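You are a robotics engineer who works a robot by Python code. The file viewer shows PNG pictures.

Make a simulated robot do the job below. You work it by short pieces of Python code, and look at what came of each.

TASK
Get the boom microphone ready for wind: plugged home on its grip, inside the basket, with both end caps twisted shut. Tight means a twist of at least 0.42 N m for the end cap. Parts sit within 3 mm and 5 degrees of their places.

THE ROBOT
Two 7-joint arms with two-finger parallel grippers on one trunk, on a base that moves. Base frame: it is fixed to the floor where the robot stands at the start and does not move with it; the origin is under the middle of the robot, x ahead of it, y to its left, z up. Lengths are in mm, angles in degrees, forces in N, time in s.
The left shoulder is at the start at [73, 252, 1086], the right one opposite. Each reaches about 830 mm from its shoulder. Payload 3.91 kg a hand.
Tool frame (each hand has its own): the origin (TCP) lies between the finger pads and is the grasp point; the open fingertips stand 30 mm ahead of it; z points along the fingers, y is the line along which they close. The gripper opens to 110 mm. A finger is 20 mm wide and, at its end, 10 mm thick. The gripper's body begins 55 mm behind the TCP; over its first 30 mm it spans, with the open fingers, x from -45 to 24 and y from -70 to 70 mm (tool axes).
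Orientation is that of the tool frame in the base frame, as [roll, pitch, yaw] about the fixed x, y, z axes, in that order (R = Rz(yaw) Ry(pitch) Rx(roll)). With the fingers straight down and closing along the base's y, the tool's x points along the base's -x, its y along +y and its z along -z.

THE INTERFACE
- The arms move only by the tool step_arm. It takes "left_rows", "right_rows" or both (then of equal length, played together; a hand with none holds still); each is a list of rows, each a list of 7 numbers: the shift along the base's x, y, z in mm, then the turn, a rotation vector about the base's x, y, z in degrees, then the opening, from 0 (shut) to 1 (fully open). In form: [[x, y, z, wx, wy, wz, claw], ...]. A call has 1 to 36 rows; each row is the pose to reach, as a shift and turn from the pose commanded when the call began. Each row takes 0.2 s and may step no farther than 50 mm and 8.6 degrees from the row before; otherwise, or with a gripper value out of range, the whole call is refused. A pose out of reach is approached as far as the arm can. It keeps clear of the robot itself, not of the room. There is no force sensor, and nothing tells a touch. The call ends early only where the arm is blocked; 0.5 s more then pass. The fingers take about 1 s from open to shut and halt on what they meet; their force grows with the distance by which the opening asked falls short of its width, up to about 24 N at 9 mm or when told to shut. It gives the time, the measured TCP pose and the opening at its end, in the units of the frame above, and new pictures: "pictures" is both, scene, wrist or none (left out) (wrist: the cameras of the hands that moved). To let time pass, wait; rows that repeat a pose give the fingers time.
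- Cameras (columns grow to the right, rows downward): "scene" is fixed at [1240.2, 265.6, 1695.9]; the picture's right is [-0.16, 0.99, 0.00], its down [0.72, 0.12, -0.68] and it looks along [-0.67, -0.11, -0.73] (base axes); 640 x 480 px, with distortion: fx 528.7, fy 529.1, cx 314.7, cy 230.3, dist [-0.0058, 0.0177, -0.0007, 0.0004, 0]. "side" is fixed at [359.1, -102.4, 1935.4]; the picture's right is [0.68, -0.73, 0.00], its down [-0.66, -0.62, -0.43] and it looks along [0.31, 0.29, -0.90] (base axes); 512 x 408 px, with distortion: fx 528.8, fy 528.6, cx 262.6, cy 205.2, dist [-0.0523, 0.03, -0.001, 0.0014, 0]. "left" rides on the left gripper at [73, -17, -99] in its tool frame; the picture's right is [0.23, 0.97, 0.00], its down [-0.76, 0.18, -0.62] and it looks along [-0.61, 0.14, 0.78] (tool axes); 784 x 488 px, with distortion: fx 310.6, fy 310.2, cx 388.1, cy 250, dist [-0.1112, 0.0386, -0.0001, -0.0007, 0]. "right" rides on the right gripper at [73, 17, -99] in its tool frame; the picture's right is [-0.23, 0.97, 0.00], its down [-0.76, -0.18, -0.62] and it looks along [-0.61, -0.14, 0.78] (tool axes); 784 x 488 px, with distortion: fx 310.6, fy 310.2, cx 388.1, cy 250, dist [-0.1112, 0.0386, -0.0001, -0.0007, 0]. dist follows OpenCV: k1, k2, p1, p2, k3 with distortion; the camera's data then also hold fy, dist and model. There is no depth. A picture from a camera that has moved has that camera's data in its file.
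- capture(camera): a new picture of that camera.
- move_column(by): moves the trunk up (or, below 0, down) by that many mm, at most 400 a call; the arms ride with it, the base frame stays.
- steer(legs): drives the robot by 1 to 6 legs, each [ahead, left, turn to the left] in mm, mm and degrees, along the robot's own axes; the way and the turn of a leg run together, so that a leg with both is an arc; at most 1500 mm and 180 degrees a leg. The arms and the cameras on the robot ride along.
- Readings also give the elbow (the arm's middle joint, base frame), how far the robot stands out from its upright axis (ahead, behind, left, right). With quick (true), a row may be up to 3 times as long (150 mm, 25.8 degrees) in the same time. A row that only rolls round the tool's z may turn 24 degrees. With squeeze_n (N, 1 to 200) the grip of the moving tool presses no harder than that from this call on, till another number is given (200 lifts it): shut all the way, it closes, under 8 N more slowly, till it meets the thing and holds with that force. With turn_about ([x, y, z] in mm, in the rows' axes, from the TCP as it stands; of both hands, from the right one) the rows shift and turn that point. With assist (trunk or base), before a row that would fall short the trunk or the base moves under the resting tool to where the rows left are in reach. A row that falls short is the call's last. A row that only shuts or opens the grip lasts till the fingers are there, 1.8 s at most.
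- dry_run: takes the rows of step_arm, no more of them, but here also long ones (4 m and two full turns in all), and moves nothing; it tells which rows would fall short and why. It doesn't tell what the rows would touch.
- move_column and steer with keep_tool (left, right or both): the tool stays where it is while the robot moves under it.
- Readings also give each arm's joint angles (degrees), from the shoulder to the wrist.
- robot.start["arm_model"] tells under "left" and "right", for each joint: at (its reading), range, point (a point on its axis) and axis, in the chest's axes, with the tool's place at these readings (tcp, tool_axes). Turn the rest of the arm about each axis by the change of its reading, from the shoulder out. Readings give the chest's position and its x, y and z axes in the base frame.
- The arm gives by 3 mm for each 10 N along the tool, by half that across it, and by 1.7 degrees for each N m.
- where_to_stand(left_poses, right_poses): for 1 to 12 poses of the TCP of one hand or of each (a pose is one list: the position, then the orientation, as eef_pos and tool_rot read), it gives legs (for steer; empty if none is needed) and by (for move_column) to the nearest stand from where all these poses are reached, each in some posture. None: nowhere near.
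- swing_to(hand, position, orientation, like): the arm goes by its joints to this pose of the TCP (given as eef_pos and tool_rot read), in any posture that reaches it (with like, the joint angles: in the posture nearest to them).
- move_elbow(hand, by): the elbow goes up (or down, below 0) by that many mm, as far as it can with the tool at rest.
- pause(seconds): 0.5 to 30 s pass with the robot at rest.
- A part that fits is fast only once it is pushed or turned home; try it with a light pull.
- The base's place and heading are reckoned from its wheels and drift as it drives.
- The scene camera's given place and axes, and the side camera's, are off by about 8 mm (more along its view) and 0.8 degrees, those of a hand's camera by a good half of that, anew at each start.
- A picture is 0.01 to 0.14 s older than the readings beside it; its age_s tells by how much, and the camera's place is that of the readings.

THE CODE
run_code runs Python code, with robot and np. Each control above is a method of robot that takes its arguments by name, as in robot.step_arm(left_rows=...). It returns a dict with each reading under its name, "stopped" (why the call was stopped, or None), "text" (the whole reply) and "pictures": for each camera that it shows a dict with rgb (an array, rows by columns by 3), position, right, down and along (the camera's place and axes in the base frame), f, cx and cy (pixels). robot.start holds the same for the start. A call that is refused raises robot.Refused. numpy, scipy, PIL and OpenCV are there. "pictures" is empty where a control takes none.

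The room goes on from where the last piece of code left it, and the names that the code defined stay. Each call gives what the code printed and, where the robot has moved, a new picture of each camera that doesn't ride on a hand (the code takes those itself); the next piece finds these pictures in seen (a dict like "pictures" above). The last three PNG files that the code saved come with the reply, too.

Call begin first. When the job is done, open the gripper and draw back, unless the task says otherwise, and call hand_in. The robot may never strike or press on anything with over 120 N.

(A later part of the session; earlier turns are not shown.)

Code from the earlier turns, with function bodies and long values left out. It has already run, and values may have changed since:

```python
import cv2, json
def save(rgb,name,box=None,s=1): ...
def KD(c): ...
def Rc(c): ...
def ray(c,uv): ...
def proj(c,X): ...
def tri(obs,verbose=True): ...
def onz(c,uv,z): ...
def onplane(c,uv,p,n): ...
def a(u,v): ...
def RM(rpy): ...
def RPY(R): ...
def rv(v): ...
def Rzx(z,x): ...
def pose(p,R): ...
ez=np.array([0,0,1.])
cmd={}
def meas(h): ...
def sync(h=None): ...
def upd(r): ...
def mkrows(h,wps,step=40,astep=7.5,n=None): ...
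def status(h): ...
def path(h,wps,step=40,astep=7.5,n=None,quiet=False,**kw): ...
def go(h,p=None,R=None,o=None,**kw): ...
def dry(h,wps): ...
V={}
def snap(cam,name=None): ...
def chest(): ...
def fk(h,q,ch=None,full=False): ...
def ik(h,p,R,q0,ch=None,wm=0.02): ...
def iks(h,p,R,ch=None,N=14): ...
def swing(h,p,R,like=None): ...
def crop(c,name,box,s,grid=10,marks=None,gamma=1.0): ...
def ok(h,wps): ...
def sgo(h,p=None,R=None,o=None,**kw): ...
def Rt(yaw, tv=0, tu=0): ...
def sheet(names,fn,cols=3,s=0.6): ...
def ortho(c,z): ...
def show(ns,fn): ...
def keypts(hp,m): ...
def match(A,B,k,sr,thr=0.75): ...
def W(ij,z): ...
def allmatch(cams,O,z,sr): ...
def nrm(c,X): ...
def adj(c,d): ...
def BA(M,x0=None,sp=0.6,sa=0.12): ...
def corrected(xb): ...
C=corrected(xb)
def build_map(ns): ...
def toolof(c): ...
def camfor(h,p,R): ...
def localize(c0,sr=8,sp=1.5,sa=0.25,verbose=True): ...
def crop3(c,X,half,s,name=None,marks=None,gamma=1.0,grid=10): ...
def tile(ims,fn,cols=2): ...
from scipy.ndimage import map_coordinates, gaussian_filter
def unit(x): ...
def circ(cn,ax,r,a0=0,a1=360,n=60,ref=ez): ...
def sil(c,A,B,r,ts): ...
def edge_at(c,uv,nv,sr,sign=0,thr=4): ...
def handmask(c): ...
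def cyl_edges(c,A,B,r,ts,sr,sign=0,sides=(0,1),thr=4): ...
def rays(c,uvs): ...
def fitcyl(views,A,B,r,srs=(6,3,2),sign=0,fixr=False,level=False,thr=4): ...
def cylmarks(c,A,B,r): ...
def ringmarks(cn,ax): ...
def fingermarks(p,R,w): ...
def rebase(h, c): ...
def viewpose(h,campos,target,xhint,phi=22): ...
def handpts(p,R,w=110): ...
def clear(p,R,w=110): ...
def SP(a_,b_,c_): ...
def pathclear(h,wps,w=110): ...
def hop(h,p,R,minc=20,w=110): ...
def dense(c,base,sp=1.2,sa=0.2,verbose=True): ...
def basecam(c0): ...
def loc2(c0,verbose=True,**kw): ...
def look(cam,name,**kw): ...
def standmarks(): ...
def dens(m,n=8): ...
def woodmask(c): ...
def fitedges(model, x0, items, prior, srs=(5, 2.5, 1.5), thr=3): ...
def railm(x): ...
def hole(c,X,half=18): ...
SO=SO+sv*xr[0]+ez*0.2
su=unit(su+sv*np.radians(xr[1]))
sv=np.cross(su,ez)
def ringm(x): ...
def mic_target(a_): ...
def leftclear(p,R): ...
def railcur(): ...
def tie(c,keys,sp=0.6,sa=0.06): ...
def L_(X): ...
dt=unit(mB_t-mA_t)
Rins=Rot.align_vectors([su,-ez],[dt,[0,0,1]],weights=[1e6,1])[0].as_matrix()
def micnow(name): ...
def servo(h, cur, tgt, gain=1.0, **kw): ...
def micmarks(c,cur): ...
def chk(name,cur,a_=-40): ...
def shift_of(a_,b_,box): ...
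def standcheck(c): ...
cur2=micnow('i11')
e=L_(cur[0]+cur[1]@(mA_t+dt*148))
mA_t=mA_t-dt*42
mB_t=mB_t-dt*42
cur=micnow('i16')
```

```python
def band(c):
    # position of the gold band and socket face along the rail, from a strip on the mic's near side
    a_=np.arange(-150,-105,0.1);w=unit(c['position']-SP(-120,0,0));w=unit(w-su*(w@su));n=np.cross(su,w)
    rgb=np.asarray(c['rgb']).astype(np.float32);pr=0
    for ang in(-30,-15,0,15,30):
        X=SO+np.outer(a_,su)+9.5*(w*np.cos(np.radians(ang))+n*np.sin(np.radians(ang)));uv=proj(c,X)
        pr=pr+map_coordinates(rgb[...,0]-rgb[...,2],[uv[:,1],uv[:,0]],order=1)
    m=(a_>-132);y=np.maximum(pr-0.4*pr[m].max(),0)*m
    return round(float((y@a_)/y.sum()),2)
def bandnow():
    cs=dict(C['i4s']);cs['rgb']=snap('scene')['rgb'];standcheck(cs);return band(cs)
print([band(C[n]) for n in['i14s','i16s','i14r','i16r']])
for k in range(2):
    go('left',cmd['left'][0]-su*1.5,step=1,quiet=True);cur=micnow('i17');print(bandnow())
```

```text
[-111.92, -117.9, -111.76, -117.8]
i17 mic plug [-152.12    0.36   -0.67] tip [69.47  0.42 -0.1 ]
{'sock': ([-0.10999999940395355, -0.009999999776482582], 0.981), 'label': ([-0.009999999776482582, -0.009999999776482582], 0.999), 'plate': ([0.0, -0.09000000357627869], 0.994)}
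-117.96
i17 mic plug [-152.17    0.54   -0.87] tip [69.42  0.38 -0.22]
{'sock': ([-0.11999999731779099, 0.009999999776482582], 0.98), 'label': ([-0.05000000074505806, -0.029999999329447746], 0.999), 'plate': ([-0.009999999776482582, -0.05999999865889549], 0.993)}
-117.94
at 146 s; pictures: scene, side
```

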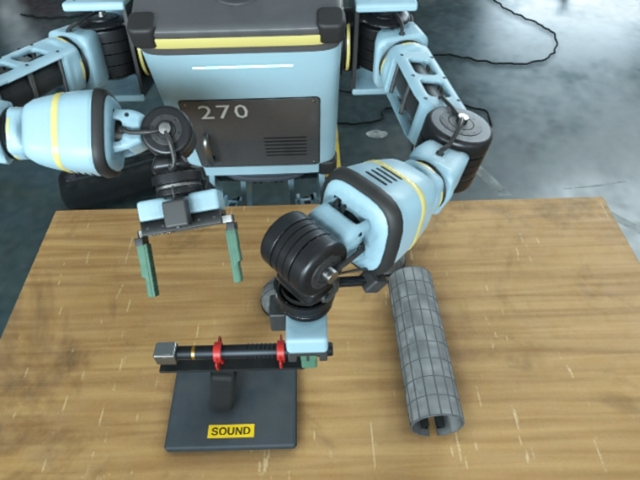

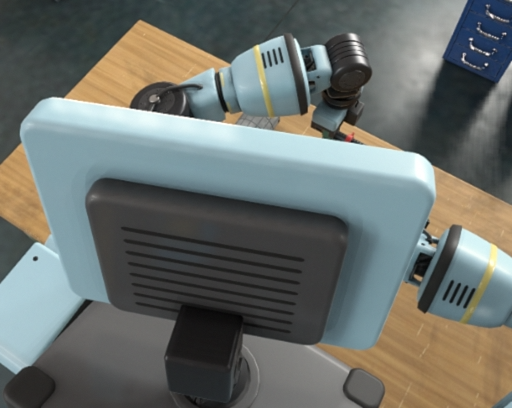

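```python
go('left',cmd['left'][0]+su*5,step=1.5,quiet=True);cur=micnow('i18');print(bandnow())
p,R=viewpose('right',SP(-140,-105,135),SP(-140,0,0),-sv,26);print(clear(p,R),leftclear(p,R))
if hop('right',p,R,minc=10):
    robot.pause(seconds=0.5);c=look('right','j1')
    mk=[np.array([SP(a_,-14,z) for z in(-14,14)]) for a_ in(-140,)]
    tile([crop3(c,SP(-138,0,0),(50,40),12,gamma=0.7),crop3(C['st2'],SP(-138,0,0),(50,40),12,gamma=0.7,marks=[circ(SP(-140,0,0),su,7.3)])],'a.png',1)
```

```text
i18 mic plug [-152.13    0.55   -0.88] tip [69.46  0.34 -0.31]
{'sock': ([-0.12999999523162842, 0.019999999552965164], 0.981), 'label': ([-0.03999999910593033, -0.029999999329447746], 0.999), 'plate': ([-0.03999999910593033, -0.09000000357627869], 0.99)}
-117.94
[2, 50, 180] 25.52623639056423
no clear path
at 147 s; pictures: scene, side
```

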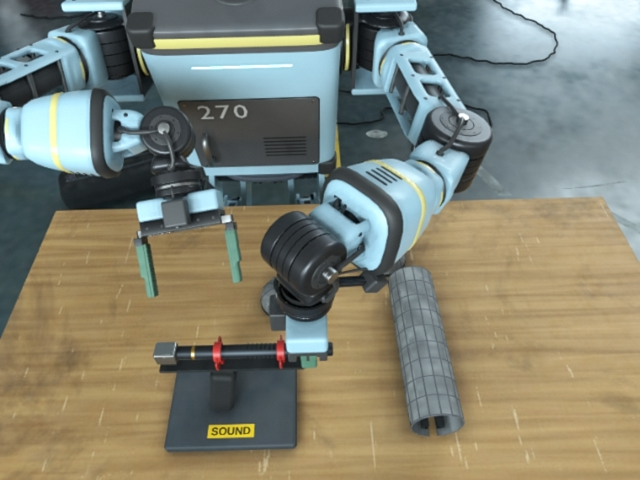

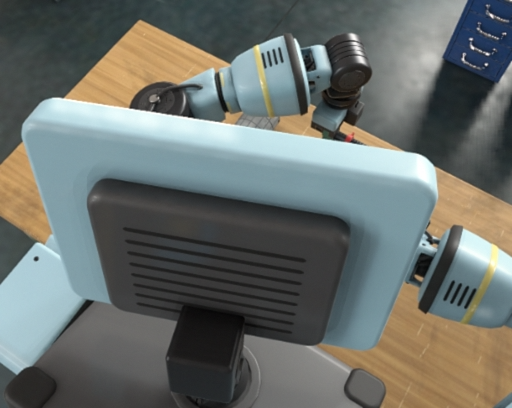

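```python
go('left',cmd['left'][0]+su*2.5,step=1,quiet=True);cur=micnow('i19');print(bandnow())
go('left',cmd['left'][0]-su*4,step=1,quiet=True);cur=micnow('i20');print(bandnow())
go('left',cmd['left'][0]+su*2,step=1,quiet=True)
```

```text
i19 mic plug [-152.19    0.38   -0.75] tip [69.4   0.3  -0.32]
{'sock': ([-0.11999999731779099, 0.009999999776482582], 0.981), 'label': ([-0.05000000074505806, -0.029999999329447746], 0.999), 'plate': ([-0.019999999552965164, -0.09000000357627869], 0.991)}
-117.94
i20 mic plug [-152.13    0.41   -0.73] tip [69.46  0.39 -0.32]
{'sock': ([-0.09000000357627869, 0.0], 0.984), 'label': ([-0.03999999910593033, -0.029999999329447746], 0.999), 'plate': ([-0.029999999329447746, -0.12999999523162842], 0.984)}
-117.93
at 151 s; pictures: scene, side
```

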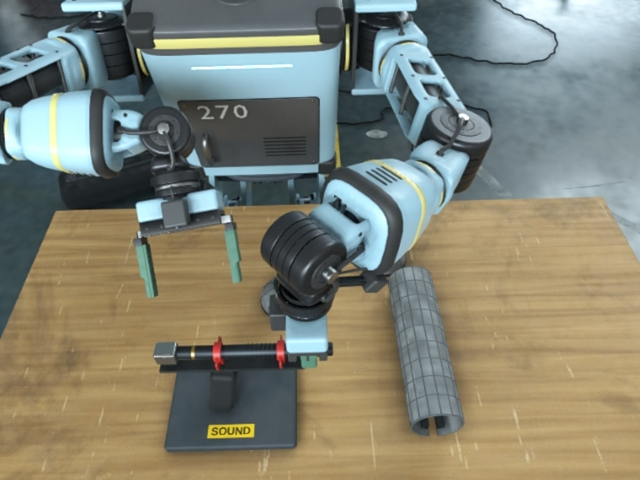

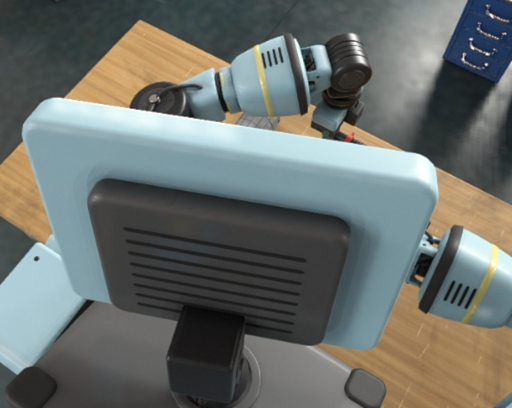

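```python
go('left',o=0.4,n=1,quiet=True);cur=micnow('i21');rebase('left',C['i21'])
path('left',[(cmd['left'][0]+[0,0,70],cmd['left'][1]),(cmd['left'][0]+[0,0,80]+su*170-sv*40,cmd['left'][1],1.0)])
print(bandnow())
p,R=viewpose('right',SP(-139,-100,160),SP(-139,0,0),-sv,24);print(clear(p,R),leftclear(p,R))
if hop('right',p,R,minc=15):
    robot.pause(seconds=0.5);c=look('right','j1')
    tile([crop3(c,SP(-138,0,0),(50,35),12,gamma=0.7),crop3(C['st2'],SP(-138,0,0),(50,35),12,gamma=0.7,marks=[circ(SP(-140,0,0),su,7.3)])],'a.png',1)
```

```text
i21 mic plug [-152.58    0.29   -0.68] tip [69.01  0.32 -0.09]
left pos [ 806.6  351.  1151.5] err [-2.05 -2.03  1.13] roterr [-0.18  0.05 -0.41] w 109.7 j [117.4, 39.8, -81.0, 79.9, 94.4, -106.0, -49.7]
{'sock': ([-0.10000000149011612, -0.029999999329447746], 0.986), 'label': ([-0.03999999910593033, -0.019999999552965164], 0.999), 'plate': ([-0.03999999910593033, -0.07000000029802322], 0.99)}
-117.92
[21, 69, 199] 101.24967264556858
  dense n 16330 ncc 0.89 shift [-0.08 -0.21  0.15] [ 0.09  0.03 -0.  ] sd [0.22 0.28 0.17 0.05 0.03 0.02]
   tool [ 901.5     4.27 1124.91] -cmd [ 1.04 -0.22 -0.75] [0.19 0.03 0.04]
at 156 s; pictures: scene, side, a.png
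```

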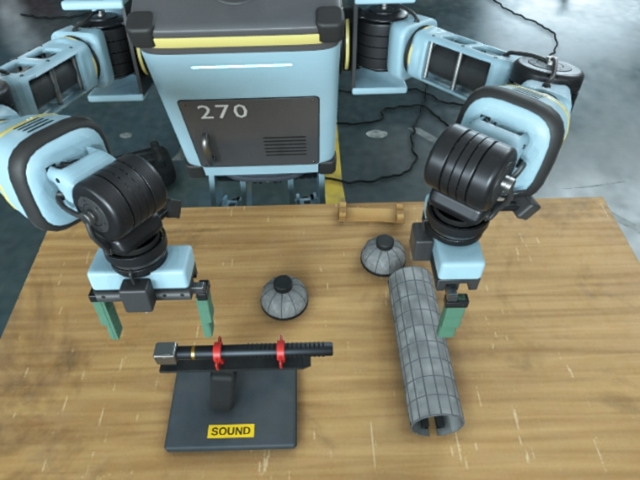

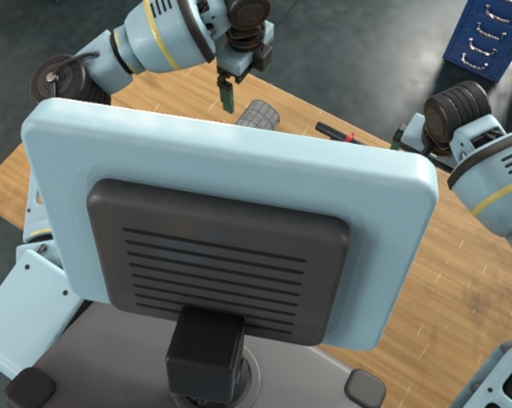

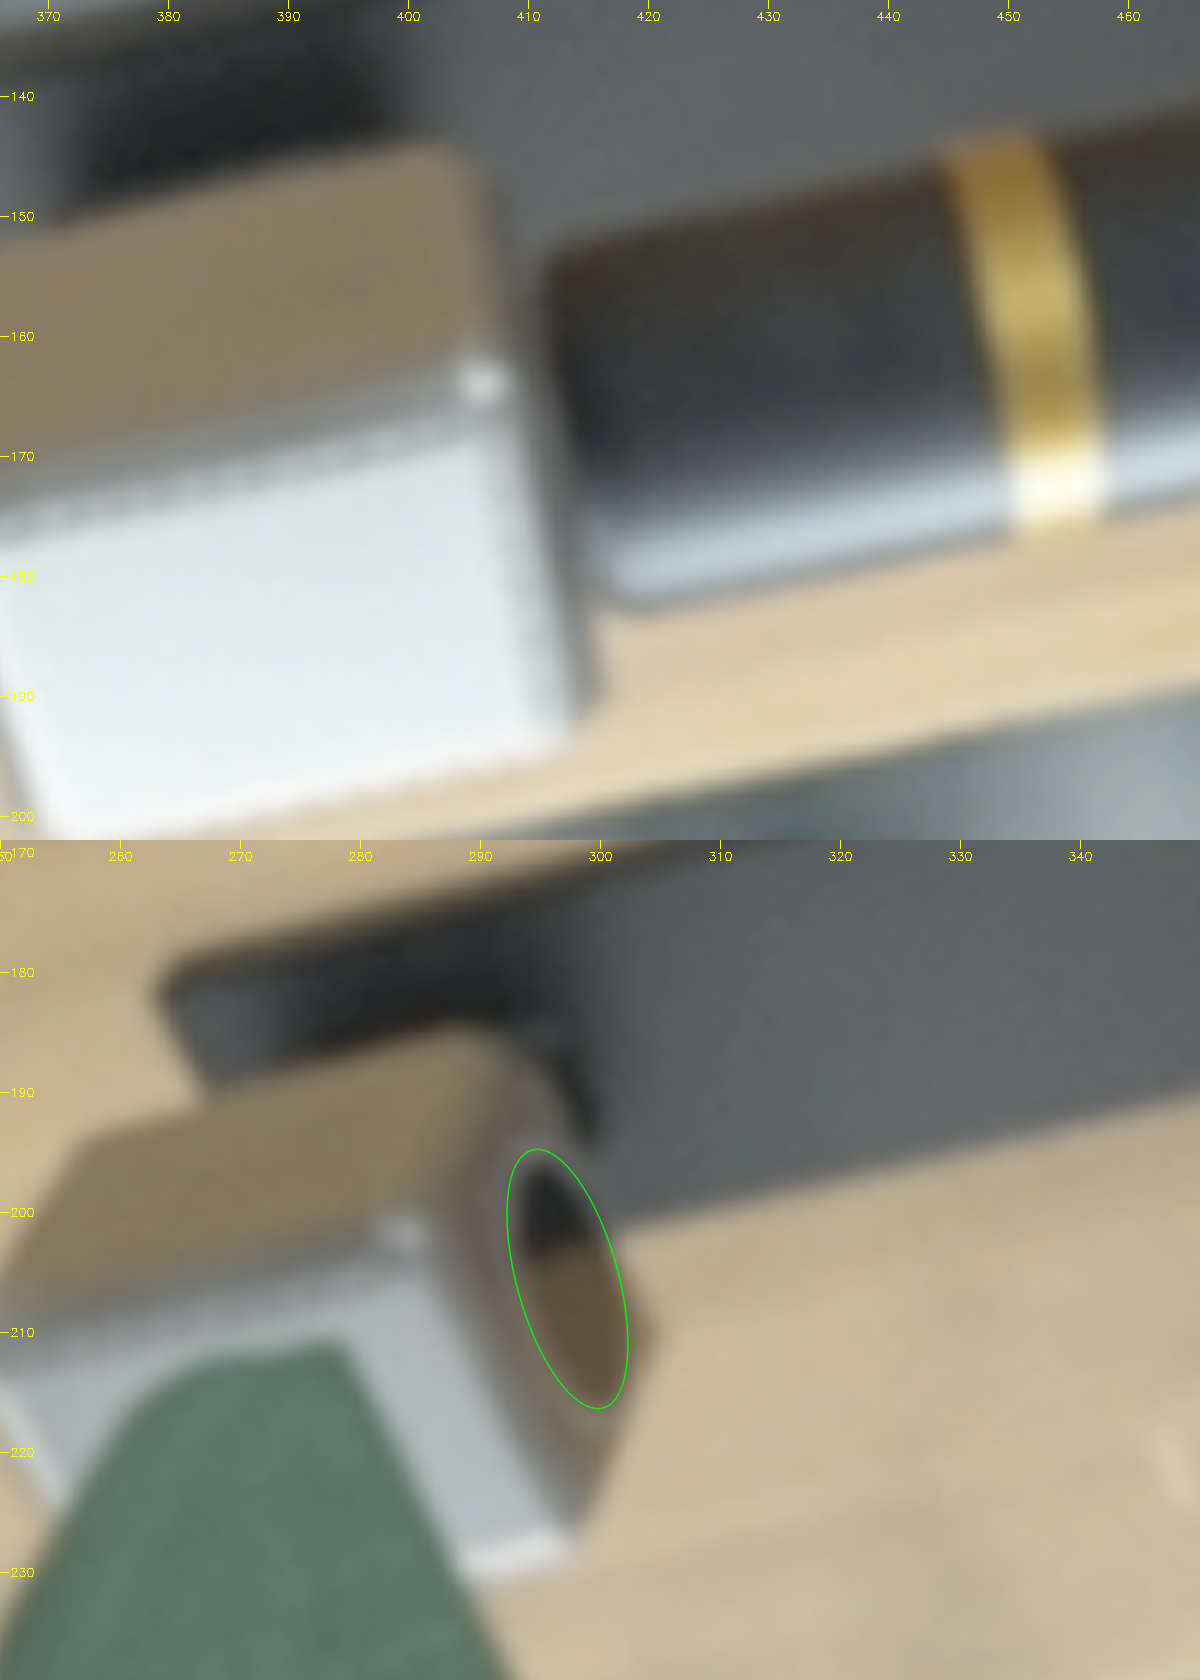

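```python
go('right',cmd['right'][0]+[0,0,30]-su*100-sv*80,quiet=True)
bA=np.array([632,340,921.]);bB=np.array([895,388,921.])
ts=np.linspace(0.03,0.97,30)
bA,bB,br=fitcyl([(C[n],ts) for n in['s_scene','s_side','s_left','n1','cl9','cl3','cl4']],bA,bB,41,srs=(8,4,2,1.5),sign=np.array([0.7,0,-0.7]))
def bmarks(c): return cylmarks(c,bA,bB,br)
tile([crop3(C['n1'],(bA+bB)/2,(200,100),3,marks=bmarks(C['n1']),grid=20),crop3(C['cl9'],(bA+bB)/2,(200,100),3,marks=bmarks(C['cl9']),grid=20)],'a.png',1)
crop3(C['s_scene'],bB,45,10,'b.png',marks=bmarks(C['s_scene']),gamma=0.6);
```

```text
Traceback (most recent call last):
  File "code48", line 5, in <module>
    bA,bB,br=fitcyl([(C[n],ts) for n in['s_scene','s_side','s_left','n1','cl9','cl3','cl4']],bA,bB,41,srs=(8,4,2,1.5),sign=np.array([0.7,0,-0.7]))
             ~~~~~~^^^^^^^^^^^^^^^^^^^^^^^^^^^^^^^^^^^^^^^^^^^^^^^^^^^^^^^^^^^^^^^^^^^^^^^^^^^^^^^^^^^^^^^^^^^^^^^^^^^^^^^^^^^^^^^^^^^^^^^^^^^^^^^
  File "code20", line 49, in fitcyl
    e=cyl_edges(c,A,B,r,ts,sr,sign,sides,thr)
  File "code20", line 37, in cyl_edges
    e=edge_at(c,a_[i],nv,sr,sign,thr)
  File "code20", line 20, in edge_at
    s=np.linalg.norm(g,axis=1)/1.73 if sign==0 else (g@sign if not np.isscalar(sign) else sign*g.mean(1))
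                                       ^^^^^^^
ValueError: The truth value of an array with more than one element is ambiguous. Use a.any() or a.all()
at 157 s; pictures: scene, side
```

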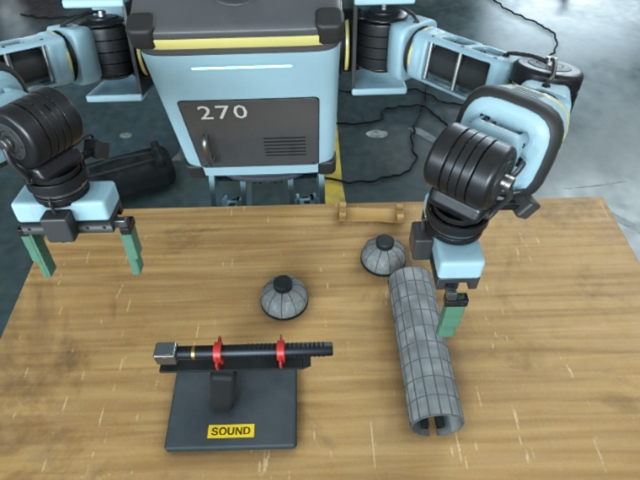

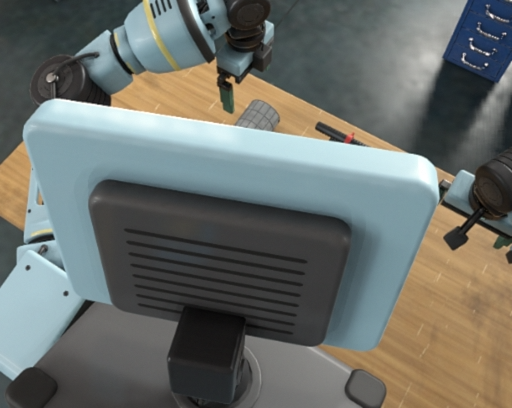

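```python
def edge_at(c,uv,nv,sr,sign=0,thr=4):
    if 'f32' not in c: c['f32']=np.asarray(c['rgb']).astype(np.float32)
    ts=np.arange(-sr-1,sr+1.01,0.25);tv=np.array([-nv[1],nv[0]])
    if min(uv)<sr+3 or uv[0]>c['f32'].shape[1]-sr-4 or uv[1]>c['f32'].shape[0]-sr-4: return None
    pr=0
    for o in(-1,0,1):
        q=uv+np.outer(ts,nv)+o*tv
        pr=pr+np.stack([map_coordinates(c['f32'][...,k],[q[:,1],q[:,0]],order=1) for k in range(3)],1)/3
    g=gaussian_filter(pr,(2.5,0),order=(1,0),mode='nearest')*4
    s=g@sign if not np.isscalar(sign) else (np.linalg.norm(g,axis=1)/1.73 if sign==0 else sign*g.mean(1))
    i=s[4:-4].argmax()+4
    if s[i]<thr or i==4 or i==len(ts)-5: return None
    dd=(s[i-1]-s[i+1])/(2*(s[i-1]-2*s[i]+s[i+1])+1e-9)
    return uv+nv*(ts[i]+0.25*dd)
WOOD=np.array([0.7,0,-0.7])
bA,bB,br=fitcyl([(C[n],ts) for n in['s_scene','s_side','s_left','n1','cl9','cl3','cl4']],bA,bB,41,srs=(8,4,2,1.5),sign=WOOD,thr=2)
def bmarks(c): return cylmarks(c,bA,bB,br)
tile([crop3(C['n1'],(bA+bB)/2,(200,100),3,marks=bmarks(C['n1']),grid=20),crop3(C['cl9'],(bA+bB)/2,(200,100),3,marks=bmarks(C['cl9']),grid=20)],'a.png',1)
crop3(C['s_scene'],bB,45,10,'b.png',marks=bmarks(C['s_scene']),gamma=0.6);
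```

```text
cyl [632.85 335.33 918.72] [895.32 386.23 918.86] r 39.88 dir [0.9817, 0.1904, 0.0005] [(60, 0.11), (60, 0.05), (60, 0.08), (49, 0.19), (52, 0.13), (55, 0.2), (40, 0.08)]
at 157 s; pictures: a.png, b.png
```

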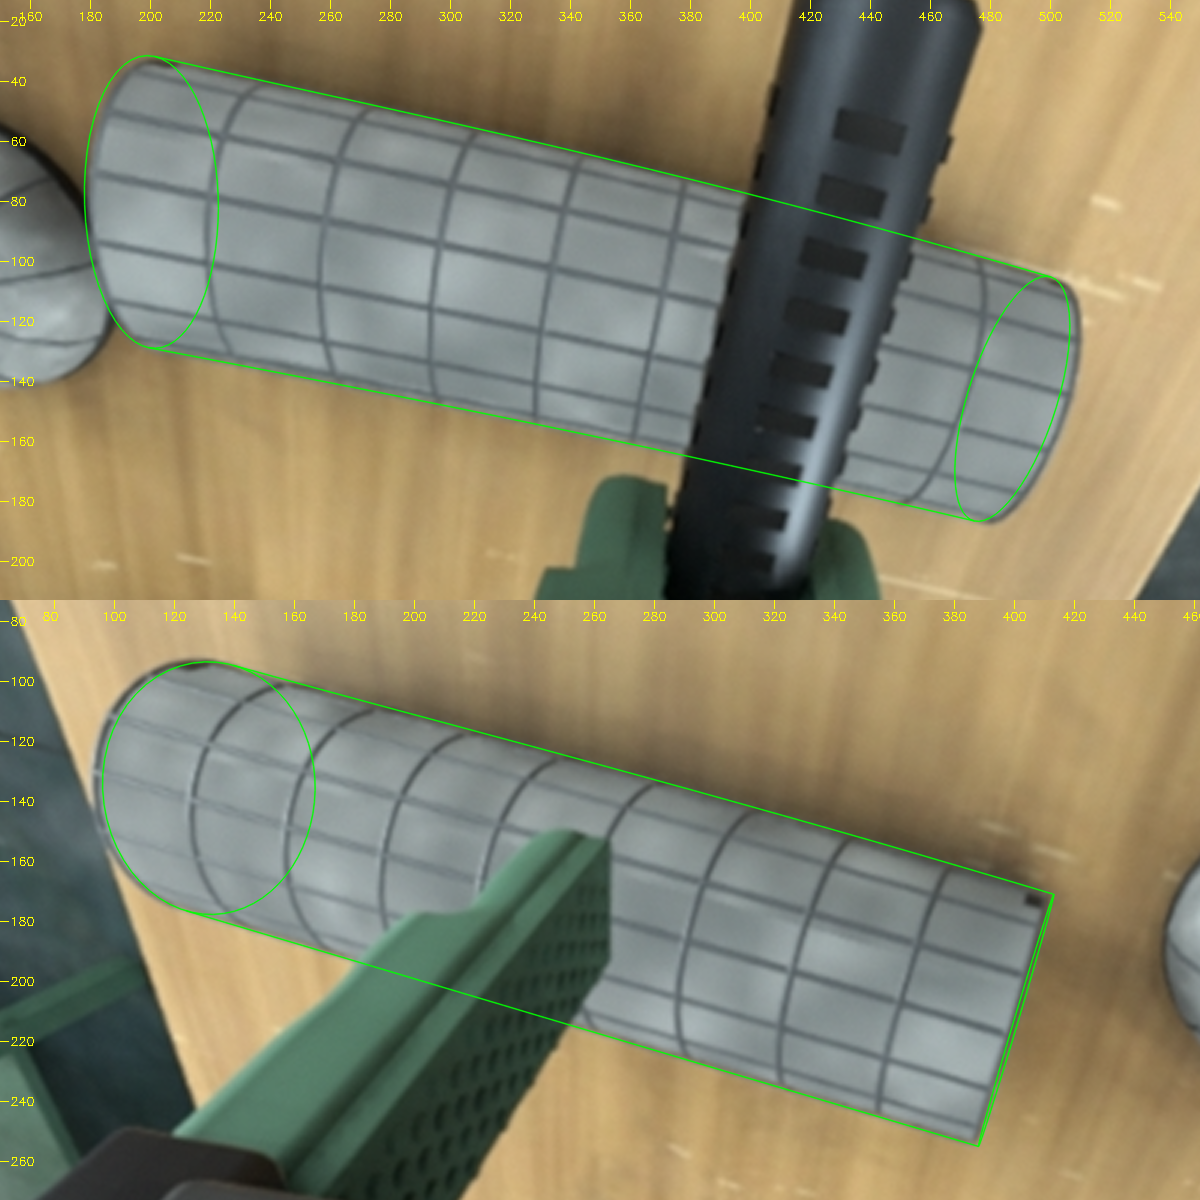

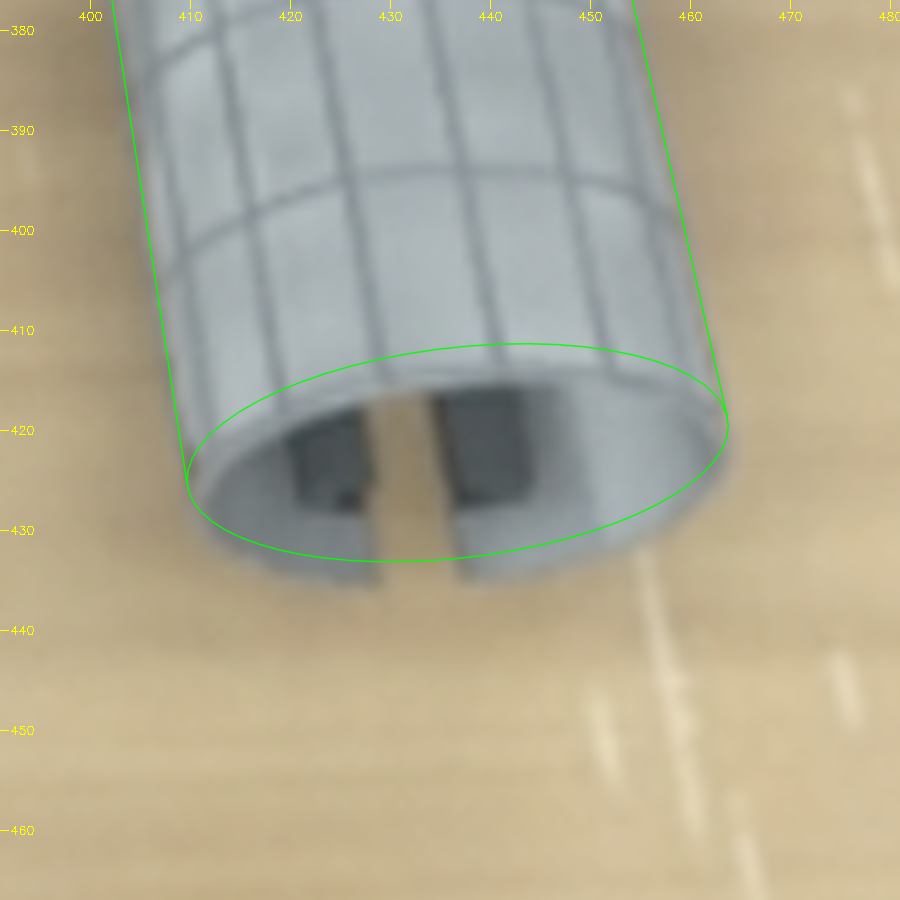

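```python
bd=unit([0.9817,0.1904,0]);bn=np.cross(bd,ez)
def rimm(x):
    return {'A':circ(bA+bd*x[0],bd,40,-70,70,30),'B':circ(bB+bd*x[1],bd,40,-70,70,30)}
xx=fitedges(rimm,[1.5,4],[(C['n1'],'A',slice(3,27),0),(C['n1'],'B',None,0),(C['cl9'],'A',None,0),(C['cl9'],'B',None,0),(C['cl3'],'A',None,0),(C['i0l'],'B',None,0),(C['st3'],'B',None,0)],np.array([5,5]),srs=(3,2))
bA=bA+bd*xx[0];bB=bB+bd*xx[1];print(bA,bB,np.linalg.norm(bB-bA))
for n,uv in [('m1',(646,146.5)),('m1',(635,162.5)),('cl7',(361.5,164.5)),('cl7',(375.5,168.5)),('cl6',(404,171)),('cl6',(417,163.5))]:
    X=onplane(C[n],uv,bA,bd)-bA;print(n,X@bn,X[2])
for uv in[(429,435.5),(437,435.3)]:
    X=onplane(C['s_scene'],uv,bB,bd)-bB;print(X@bn,X[2])
bC=(bA+bB)/2;Rb=Rzx(-ez,-bd)
sgo('left',bC+[0,0,110],Rb)
robot.pause(seconds=0.5);c=look('left','b0');save(c['rgb'],'l.png')
```

```text
fit [2.04 3.59] [(21, -0.02, 0.79), (30, 0.19, 0.19), (30, -0.03, 0.68), (23, -0.0, 0.45), (27, 0.06, 0.2), (29, 0.05, 0.14), (13, -0.41, 0.41)]
[634.85 335.72 918.72] [898.85 386.92 918.86] 268.9155775529587
m1 -6.602141617183761 -38.78107472712816
m1 7.259349160809697 -39.472005072653246
cl7 6.97202479662218 -41.80037319579094
cl7 -6.652708632919661 -39.6857521352149
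cl6 7.52143351228361 -39.92171649513796
cl6 -6.952040032232818 -40.320752836383804
6.151406164796735 -39.680611614979284
-6.26055530195136 -40.09857941451469
left pos [ 763.6  360.1 1029.3] err [-3.25 -1.22  0.51] roterr [ 0.23 -0.16 -0.08] w 109.7 j [105.8, 49.8, -85.0, 96.2, 88.5, -93.4, 46.2]
  dense n 22076 ncc 0.97 shift [ 0.25 -1.34  0.63] [-0.02 -0.06 -0.03] sd [0.08 0.1  0.05 0.02 0.01 0.01]
   tool [ 766.45  361.85 1028.29] -cmd [-0.4   0.53 -0.5 ] [ 0.2  -0.03 -0.26]
at 161 s; pictures: scene, side, l.png
```

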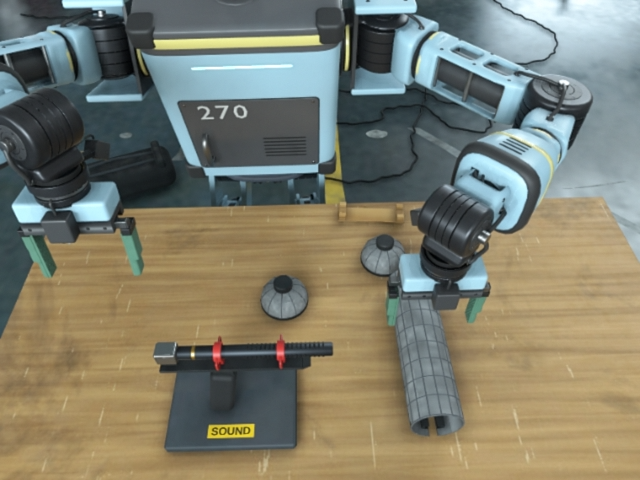

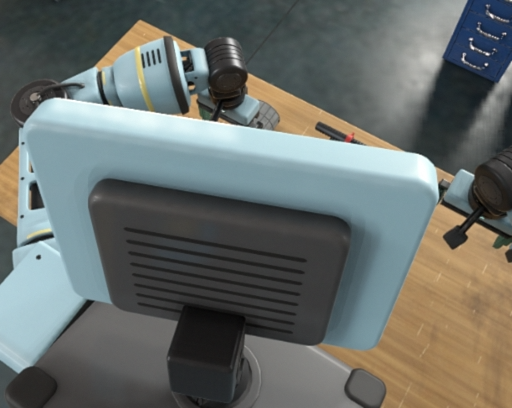

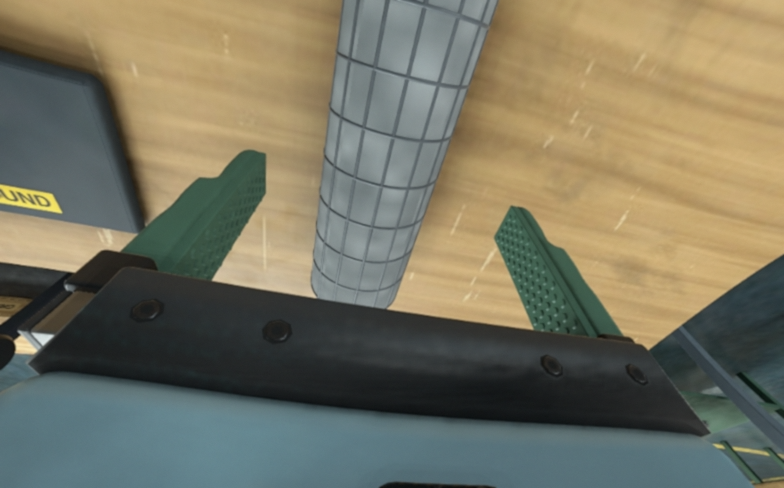

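```python
rebase('left',C['b0'])
go('left',bC+[0,0,40],Rb,step=25,quiet=True);robot.pause(seconds=0.5);c=look('left','b1')
servo('left',toolof(c),(bC+[0,0,4],Rb),step=15,quiet=True);robot.pause(seconds=0.5);c=look('left','b2')
go('left',o=0.77,n=1,quiet=True);go('left',o=0.0,n=1);robot.pause(seconds=0.5);c=look('left','b3')
go('left',cmd['left'][0]+[0,0,40],step=12);robot.pause(seconds=0.5);c=look('left','b4')
tile([C['b3']['rgb'],C['b4']['rgb']],'l.png',1)
```

```text
dense n 12882 ncc 0.94 shift [-0.35 -0.71 -1.12] [0.   0.08 0.03] sd [0.11 0.09 0.06 0.03 0.02 0.01]
   tool [766.9  360.8  958.48] -cmd [ 0.05 -0.52 -0.31] [-0.29 -0.03  0.21]
  dense n 8040 ncc 0.95 shift [ 0.41 -0.06 -1.77] [ 0.05 -0.04 -0.05] sd [0.13 0.1  0.07 0.04 0.03 0.01]
   tool [767.55 360.97 922.72] -cmd [ 0.75 -0.87 -0.37] [-0.11 -0.02 -0.07]
left pos [764.  359.9 922.5] err [-2.8  -1.94 -0.6 ] roterr [ 0.02 -0.07 -0.07] w 79.0 j [97.2, 48.4, -90.6, 93.3, 81.9, -81.7, 45.4]
  dense n 9260 ncc 0.97 shift [ 0.45 -0.12 -1.75] [ 0.06 -0.03 -0.05] sd [0.12 0.1  0.06 0.03 0.02 0.01]
   tool [767.55 360.93 922.75] -cmd [ 0.76 -0.91 -0.35] [-0.04  0.   -0.06]
left pos [764.7 358.9 962.8] err [-2.1  -2.94 -0.3 ] roterr [-0.08 -0.09 -0.07] w 79.0 j [100.2, 49.1, -88.4, 95.0, 84.2, -86.2, 45.8]
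  dense n 12775 ncc 0.98 shift [ 0.38 -1.34 -0.99] [-0.08  0.01  0.04] sd [0.11 0.09 0.04 0.02 0.02 0.01]
   tool [768.06 360.36 962.89] -cmd [ 1.27 -1.48 -0.2 ] [-0.07  0.02 -0.07]
at 168 s; pictures: scene, side, l.png
```

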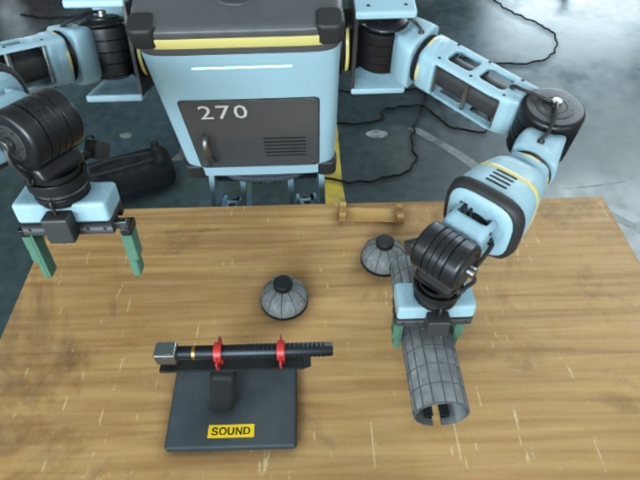

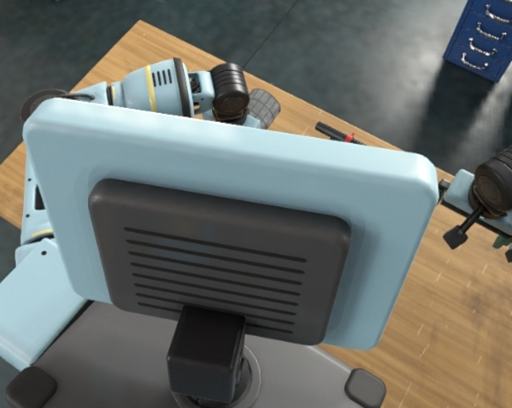

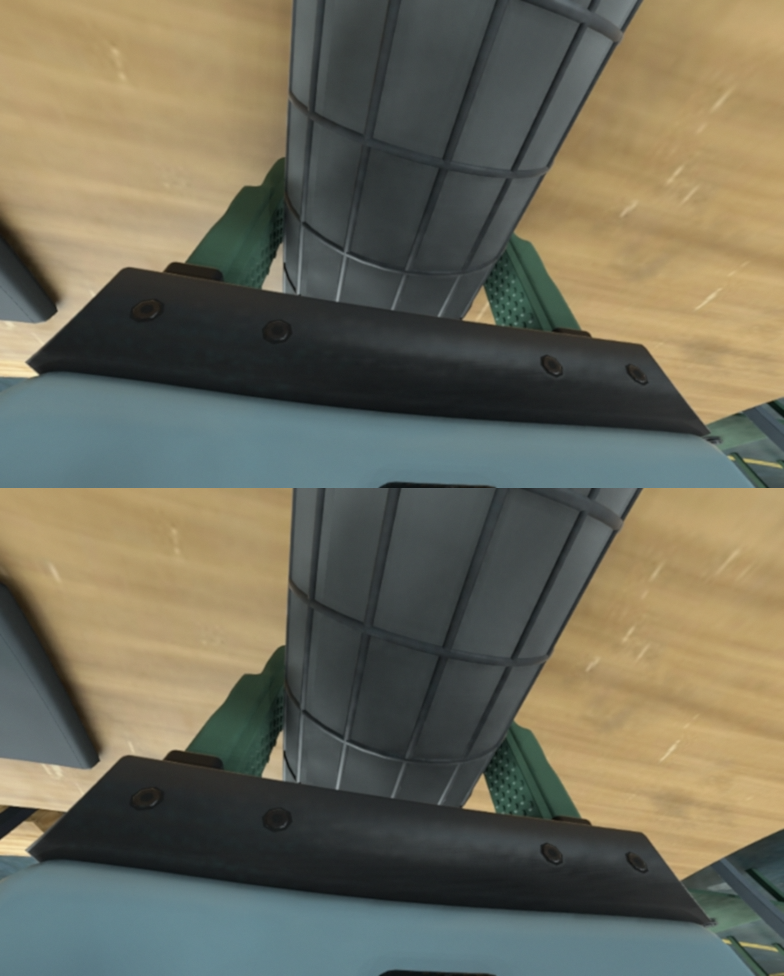

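```python
pb,Rb_=toolof(C['b3']);bA_t=Rb_.T@(bA-pb);bB_t=Rb_.T@(bB-pb);print(bA_t,bB_t)
Rbi=Rzx(-ez,su)
p_show=SP(270,-130,10)
wps=[(np.array([755,410,1065.]),Rb),(p_show,Rbi)]
if ok('left',wps): path('left',wps,step=30,astep=6)
robot.pause(seconds=0.5);c=look('left','b5')
endc=SP(135,-130,6)
def leftclear(p,R):
    a_=handpts(p,R);pl,Rl=cmd['left'];b_=handpts(pl,Rl,80)
    ax=pl+np.linspace(bA_t,bB_t,12)@Rl.T
    return round(min(np.linalg.norm(a_[:,None]-b_[None],axis=2).min(),np.linalg.norm(a_[:,None]-ax[None],axis=2).min()-40))
for xh in(-ez,-ez+sv,sv):
    p,R=viewpose('right',endc-su*190+[0,0,-15],endc+[0,0,-15],xh,26);print(L_(p),R[:,2],clear(p,R),leftclear(p,R),pathclear('right',[(p,R)]),ok('right',[(p,R)]))
```

```text
[135.08  -0.14   3.99] [-133.84    1.13    3.93]
left pos [ 707.1  396.3 1065.7] err [-2.3  -1.94  0.5 ] roterr [-0.12  0.08  0.12] w 79.0 j [107.6, 60.7, -82.0, 105.8, 92.1, -97.5, -45.3]
  dense n 8467 ncc 0.65 shift [-1.25 -0.13 -0.24] [0.02 0.01 0.  ] sd [0.27 0.28 0.14 0.05 0.03 0.03]
   tool [ 709.55  398.81 1064.92] -cmd [ 0.16  0.57 -0.28] [-0.03  0.15  0.12]
[  68.29 -117.47   13.64] [-0.16  0.88 -0.44] [22, 60, 126] 17 [ 13  44 126] True
[  68.29 -137.15   15.87] [ 0.14  0.94 -0.31] [50, 70, 111] 26 [ 35  70 111] True
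[  68.29 -152.64    3.53] [0.27 0.96 0.  ] [80, 87, 94] 27 [61 87 94] True
at 173 s; pictures: scene, side
```

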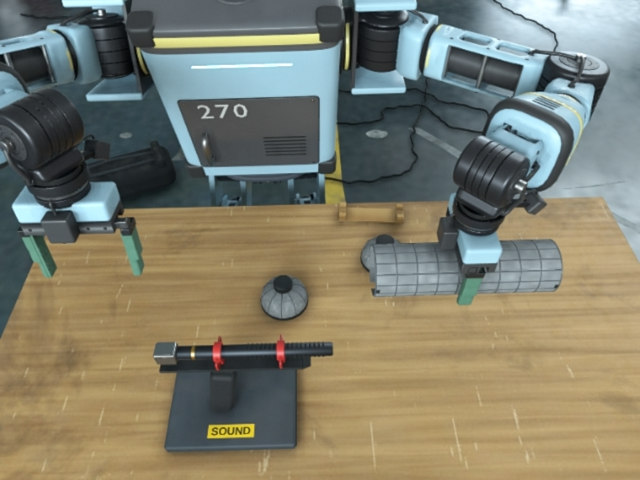

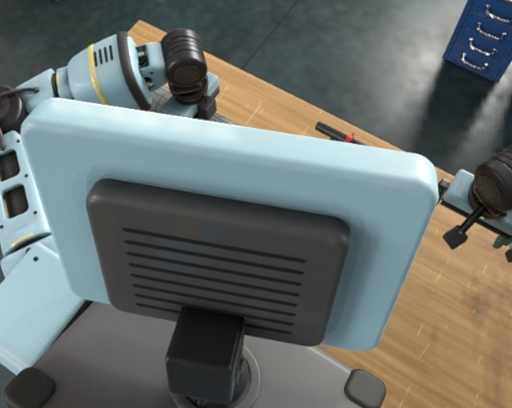

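```python
rebase('left',C['b5'])
p,R=viewpose('right',endc-su*190+[0,0,-22],endc+[0,0,-15],-ez+sv,26)
wps=[(p-su*120-sv*30+[0,0,40],R),(p,R)];print(pathclear('right',wps))
if pathclear('right',wps).min()>25 and ok('right',wps): path('right',wps,step=30)
robot.pause(seconds=0.5);c=look('right','e0');look('left','e0l')
save(c['rgb'],'l.png');crop3(c,endc,85,7,'a.png',gamma=0.6);
```

```text
[ 50  67 107]
right pos [ 737.2  197.8 1068.7] err [-1.34  0.29  0.11] roterr [-0.11 -0.19  0.15] w 109.9 j [96.5, 21.4, -92.6, 109.0, 25.9, -21.9, 7.0]
  dense n 2547 ncc 0.88 shift [ 0.73 -0.87 -0.56] [-0.05 -0.19 -0.01] sd [0.78 0.62 0.56 0.09 0.12 0.1 ]
   tool [ 738.15  198.51 1068.32] -cmd [-0.39  1.   -0.27] [-0.1  -0.34 -0.13]
  dense n 8453 ncc 0.66 shift [-1.16 -0.05 -0.25] [0.02 0.01 0.  ] sd [0.26 0.27 0.14 0.05 0.03 0.03]
   tool [ 709.76  398.7  1065.12] -cmd [ 0.2  -0.11  0.19] [0.   0.   0.02]
at 178 s; pictures: scene, side, l.png, a.png
```

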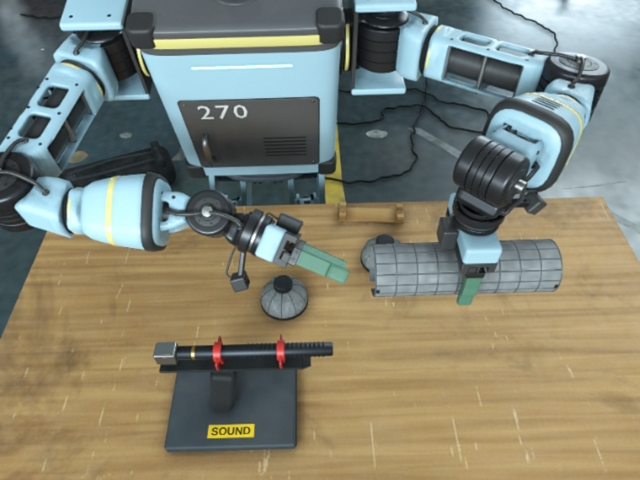

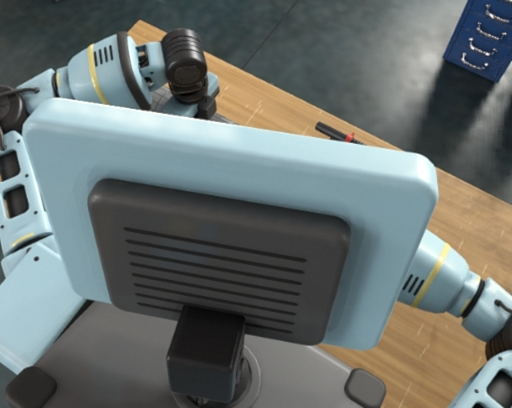

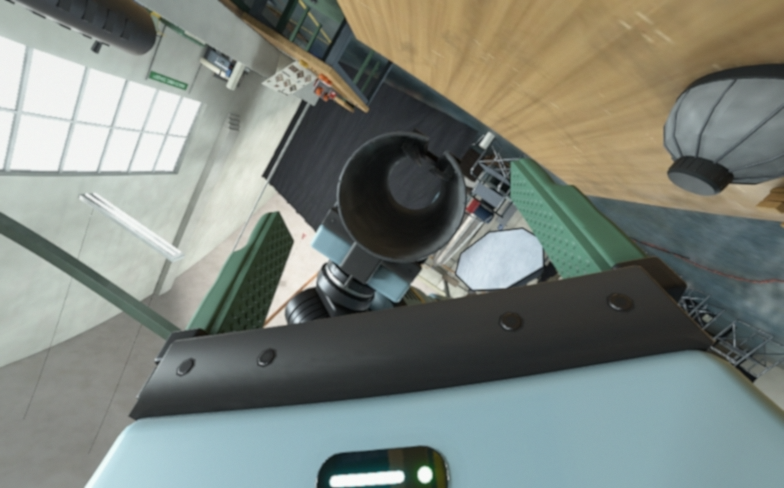

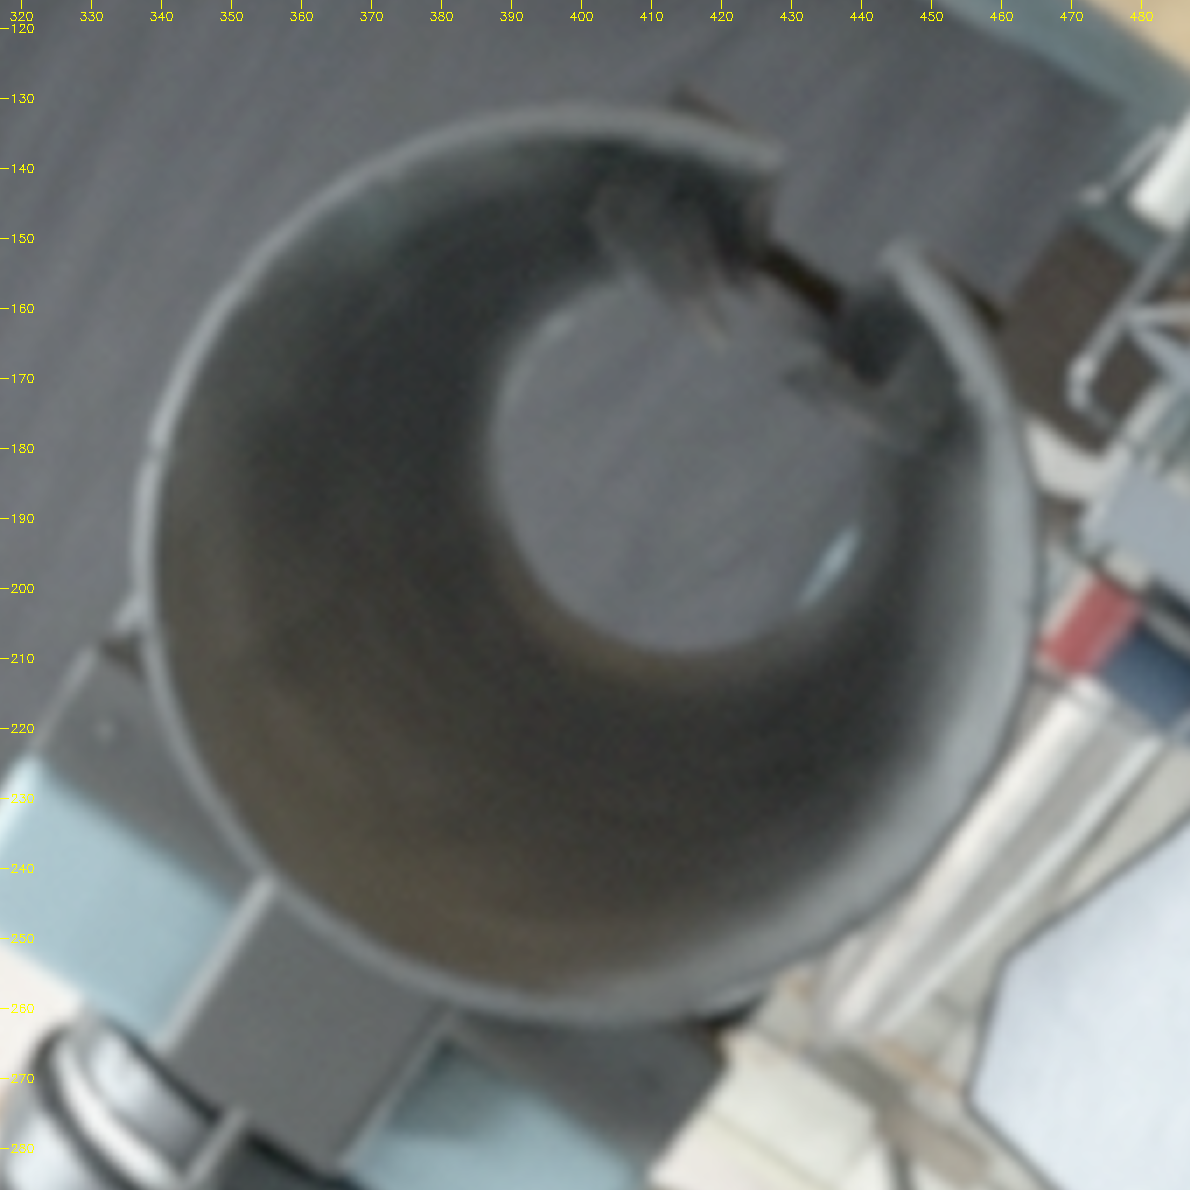

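```python
def lookavg(cam,name,n=6,**kw):
    c=look(cam,name,**kw);acc=np.asarray(c['rgb']).astype(np.float32)
    for i in range(n-1): acc=acc+snap(cam)['rgb']
    c['rgb']=acc/n;c.pop('f32',None);return c
def rect(c,o,e1,e2,r1,r2,s,lo=None,hi=None,step=5):
    a_=np.arange(r1[0],r1[1],1/s);b_=np.arange(r2[1],r2[0],-1/s);A,B=np.meshgrid(a_,b_)
    uv=proj(c,o+A.reshape(-1,1)*e1+B.reshape(-1,1)*e2).astype(np.float32)
    im=cv2.remap(np.asarray(c['rgb']).astype(np.float32),uv[:,0].reshape(A.shape),uv[:,1].reshape(A.shape),cv2.INTER_CUBIC)
    if lo is not None: im=(im-lo)/(hi-lo)*255
    im=np.clip(im,0,255).astype(np.uint8)
    for x in np.arange(np.ceil(r1[0]/step)*step,r1[1],step):
        X=int(round((x-r1[0])*s));cv2.line(im,(X,0),(X,8),(255,255,0));cv2.putText(im,'%d'%x,(X-10,20),0,0.4,(255,255,0))
        for y in np.arange(np.ceil(r2[0]/step)*step,r2[1],step): cv2.circle(im,(X,int(round((r2[1]-y)*s))),1,(0,255,0),-1)
    for y in np.arange(np.ceil(r2[0]/step)*step,r2[1],step):
        Y=int(round((r2[1]-y)*s));cv2.line(im,(0,Y),(8,Y),(255,255,0));cv2.putText(im,'%d'%y,(10,Y+4),0,0.4,(255,255,0))
    return im
lookavg('right','e0')
for i,(dz,dl) in enumerate([(-31,0),(25,0),(-15,-35)]):
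    p,R=viewpose('right',endc-su*172+[0,0,dz]+sv*dl,endc+[0,0,-25],-ez+sv,26);print(clear(p,R),leftclear(p,R))
    if leftclear(p,R)>=8 and pathclear('right',[(p,R)]).min()>20 and sgo('right',p,R,step=15,quiet=True):
        robot.pause(seconds=0.5);lookavg('right','e%d'%(i+1))
pl,Rl=toolof(C['e0l']);EB=pl+Rl@bB_t
ns=[n for n in['e0','e1','e2','e3'] if n in C];print(ns)
tile([rect(C[n],EB+su*15,-sv,ez,(-26,26),(-46,-14),13,0,70) for n in ns],'a.png',2)
```

```text
dense n 2547 ncc 0.89 shift [ 0.75 -0.91 -0.52] [-0.05 -0.2  -0.  ] sd [0.79 0.64 0.58 0.09 0.12 0.11]
   tool [ 738.16  198.47 1068.35] -cmd [-0.38  0.96 -0.24] [-0.1  -0.35 -0.13]
[50, 68, 98] 13
  dense n 2980 ncc 0.92 shift [ 0.73  0.2  -1.2 ] [ 0.   -0.13 -0.08] sd [0.72 0.55 0.44 0.08 0.11 0.09]
   tool [ 735.46  215.71 1058.8 ] -cmd [ 0.14  0.44 -0.56] [-0.07 -0.35 -0.1 ]
[59, 102, 112] 13
  dense n 9533 ncc 0.81 shift [ 1.35  0.15 -0.88] [-0.05 -0.1  -0.07] sd [0.36 0.27 0.24 0.04 0.05 0.03]
   tool [ 735.1   218.32 1074.84] -cmd [ 0.79  0.24 -0.68] [-0.21 -0.17 -0.17]
[79, 101, 103] 14
  dense n 4865 ncc 0.91 shift [ 0.71  0.4  -0.99] [-0.04 -0.14 -0.08] sd [0.58 0.44 0.36 0.07 0.08 0.06]
   tool [ 725.67  214.9  1063.36] -cmd [ 0.32  0.35 -0.69] [ 0.07 -0.2   0.  ]
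['e0', 'e1', 'e2', 'e3']
at 182 s; pictures: scene, side, a.png
```

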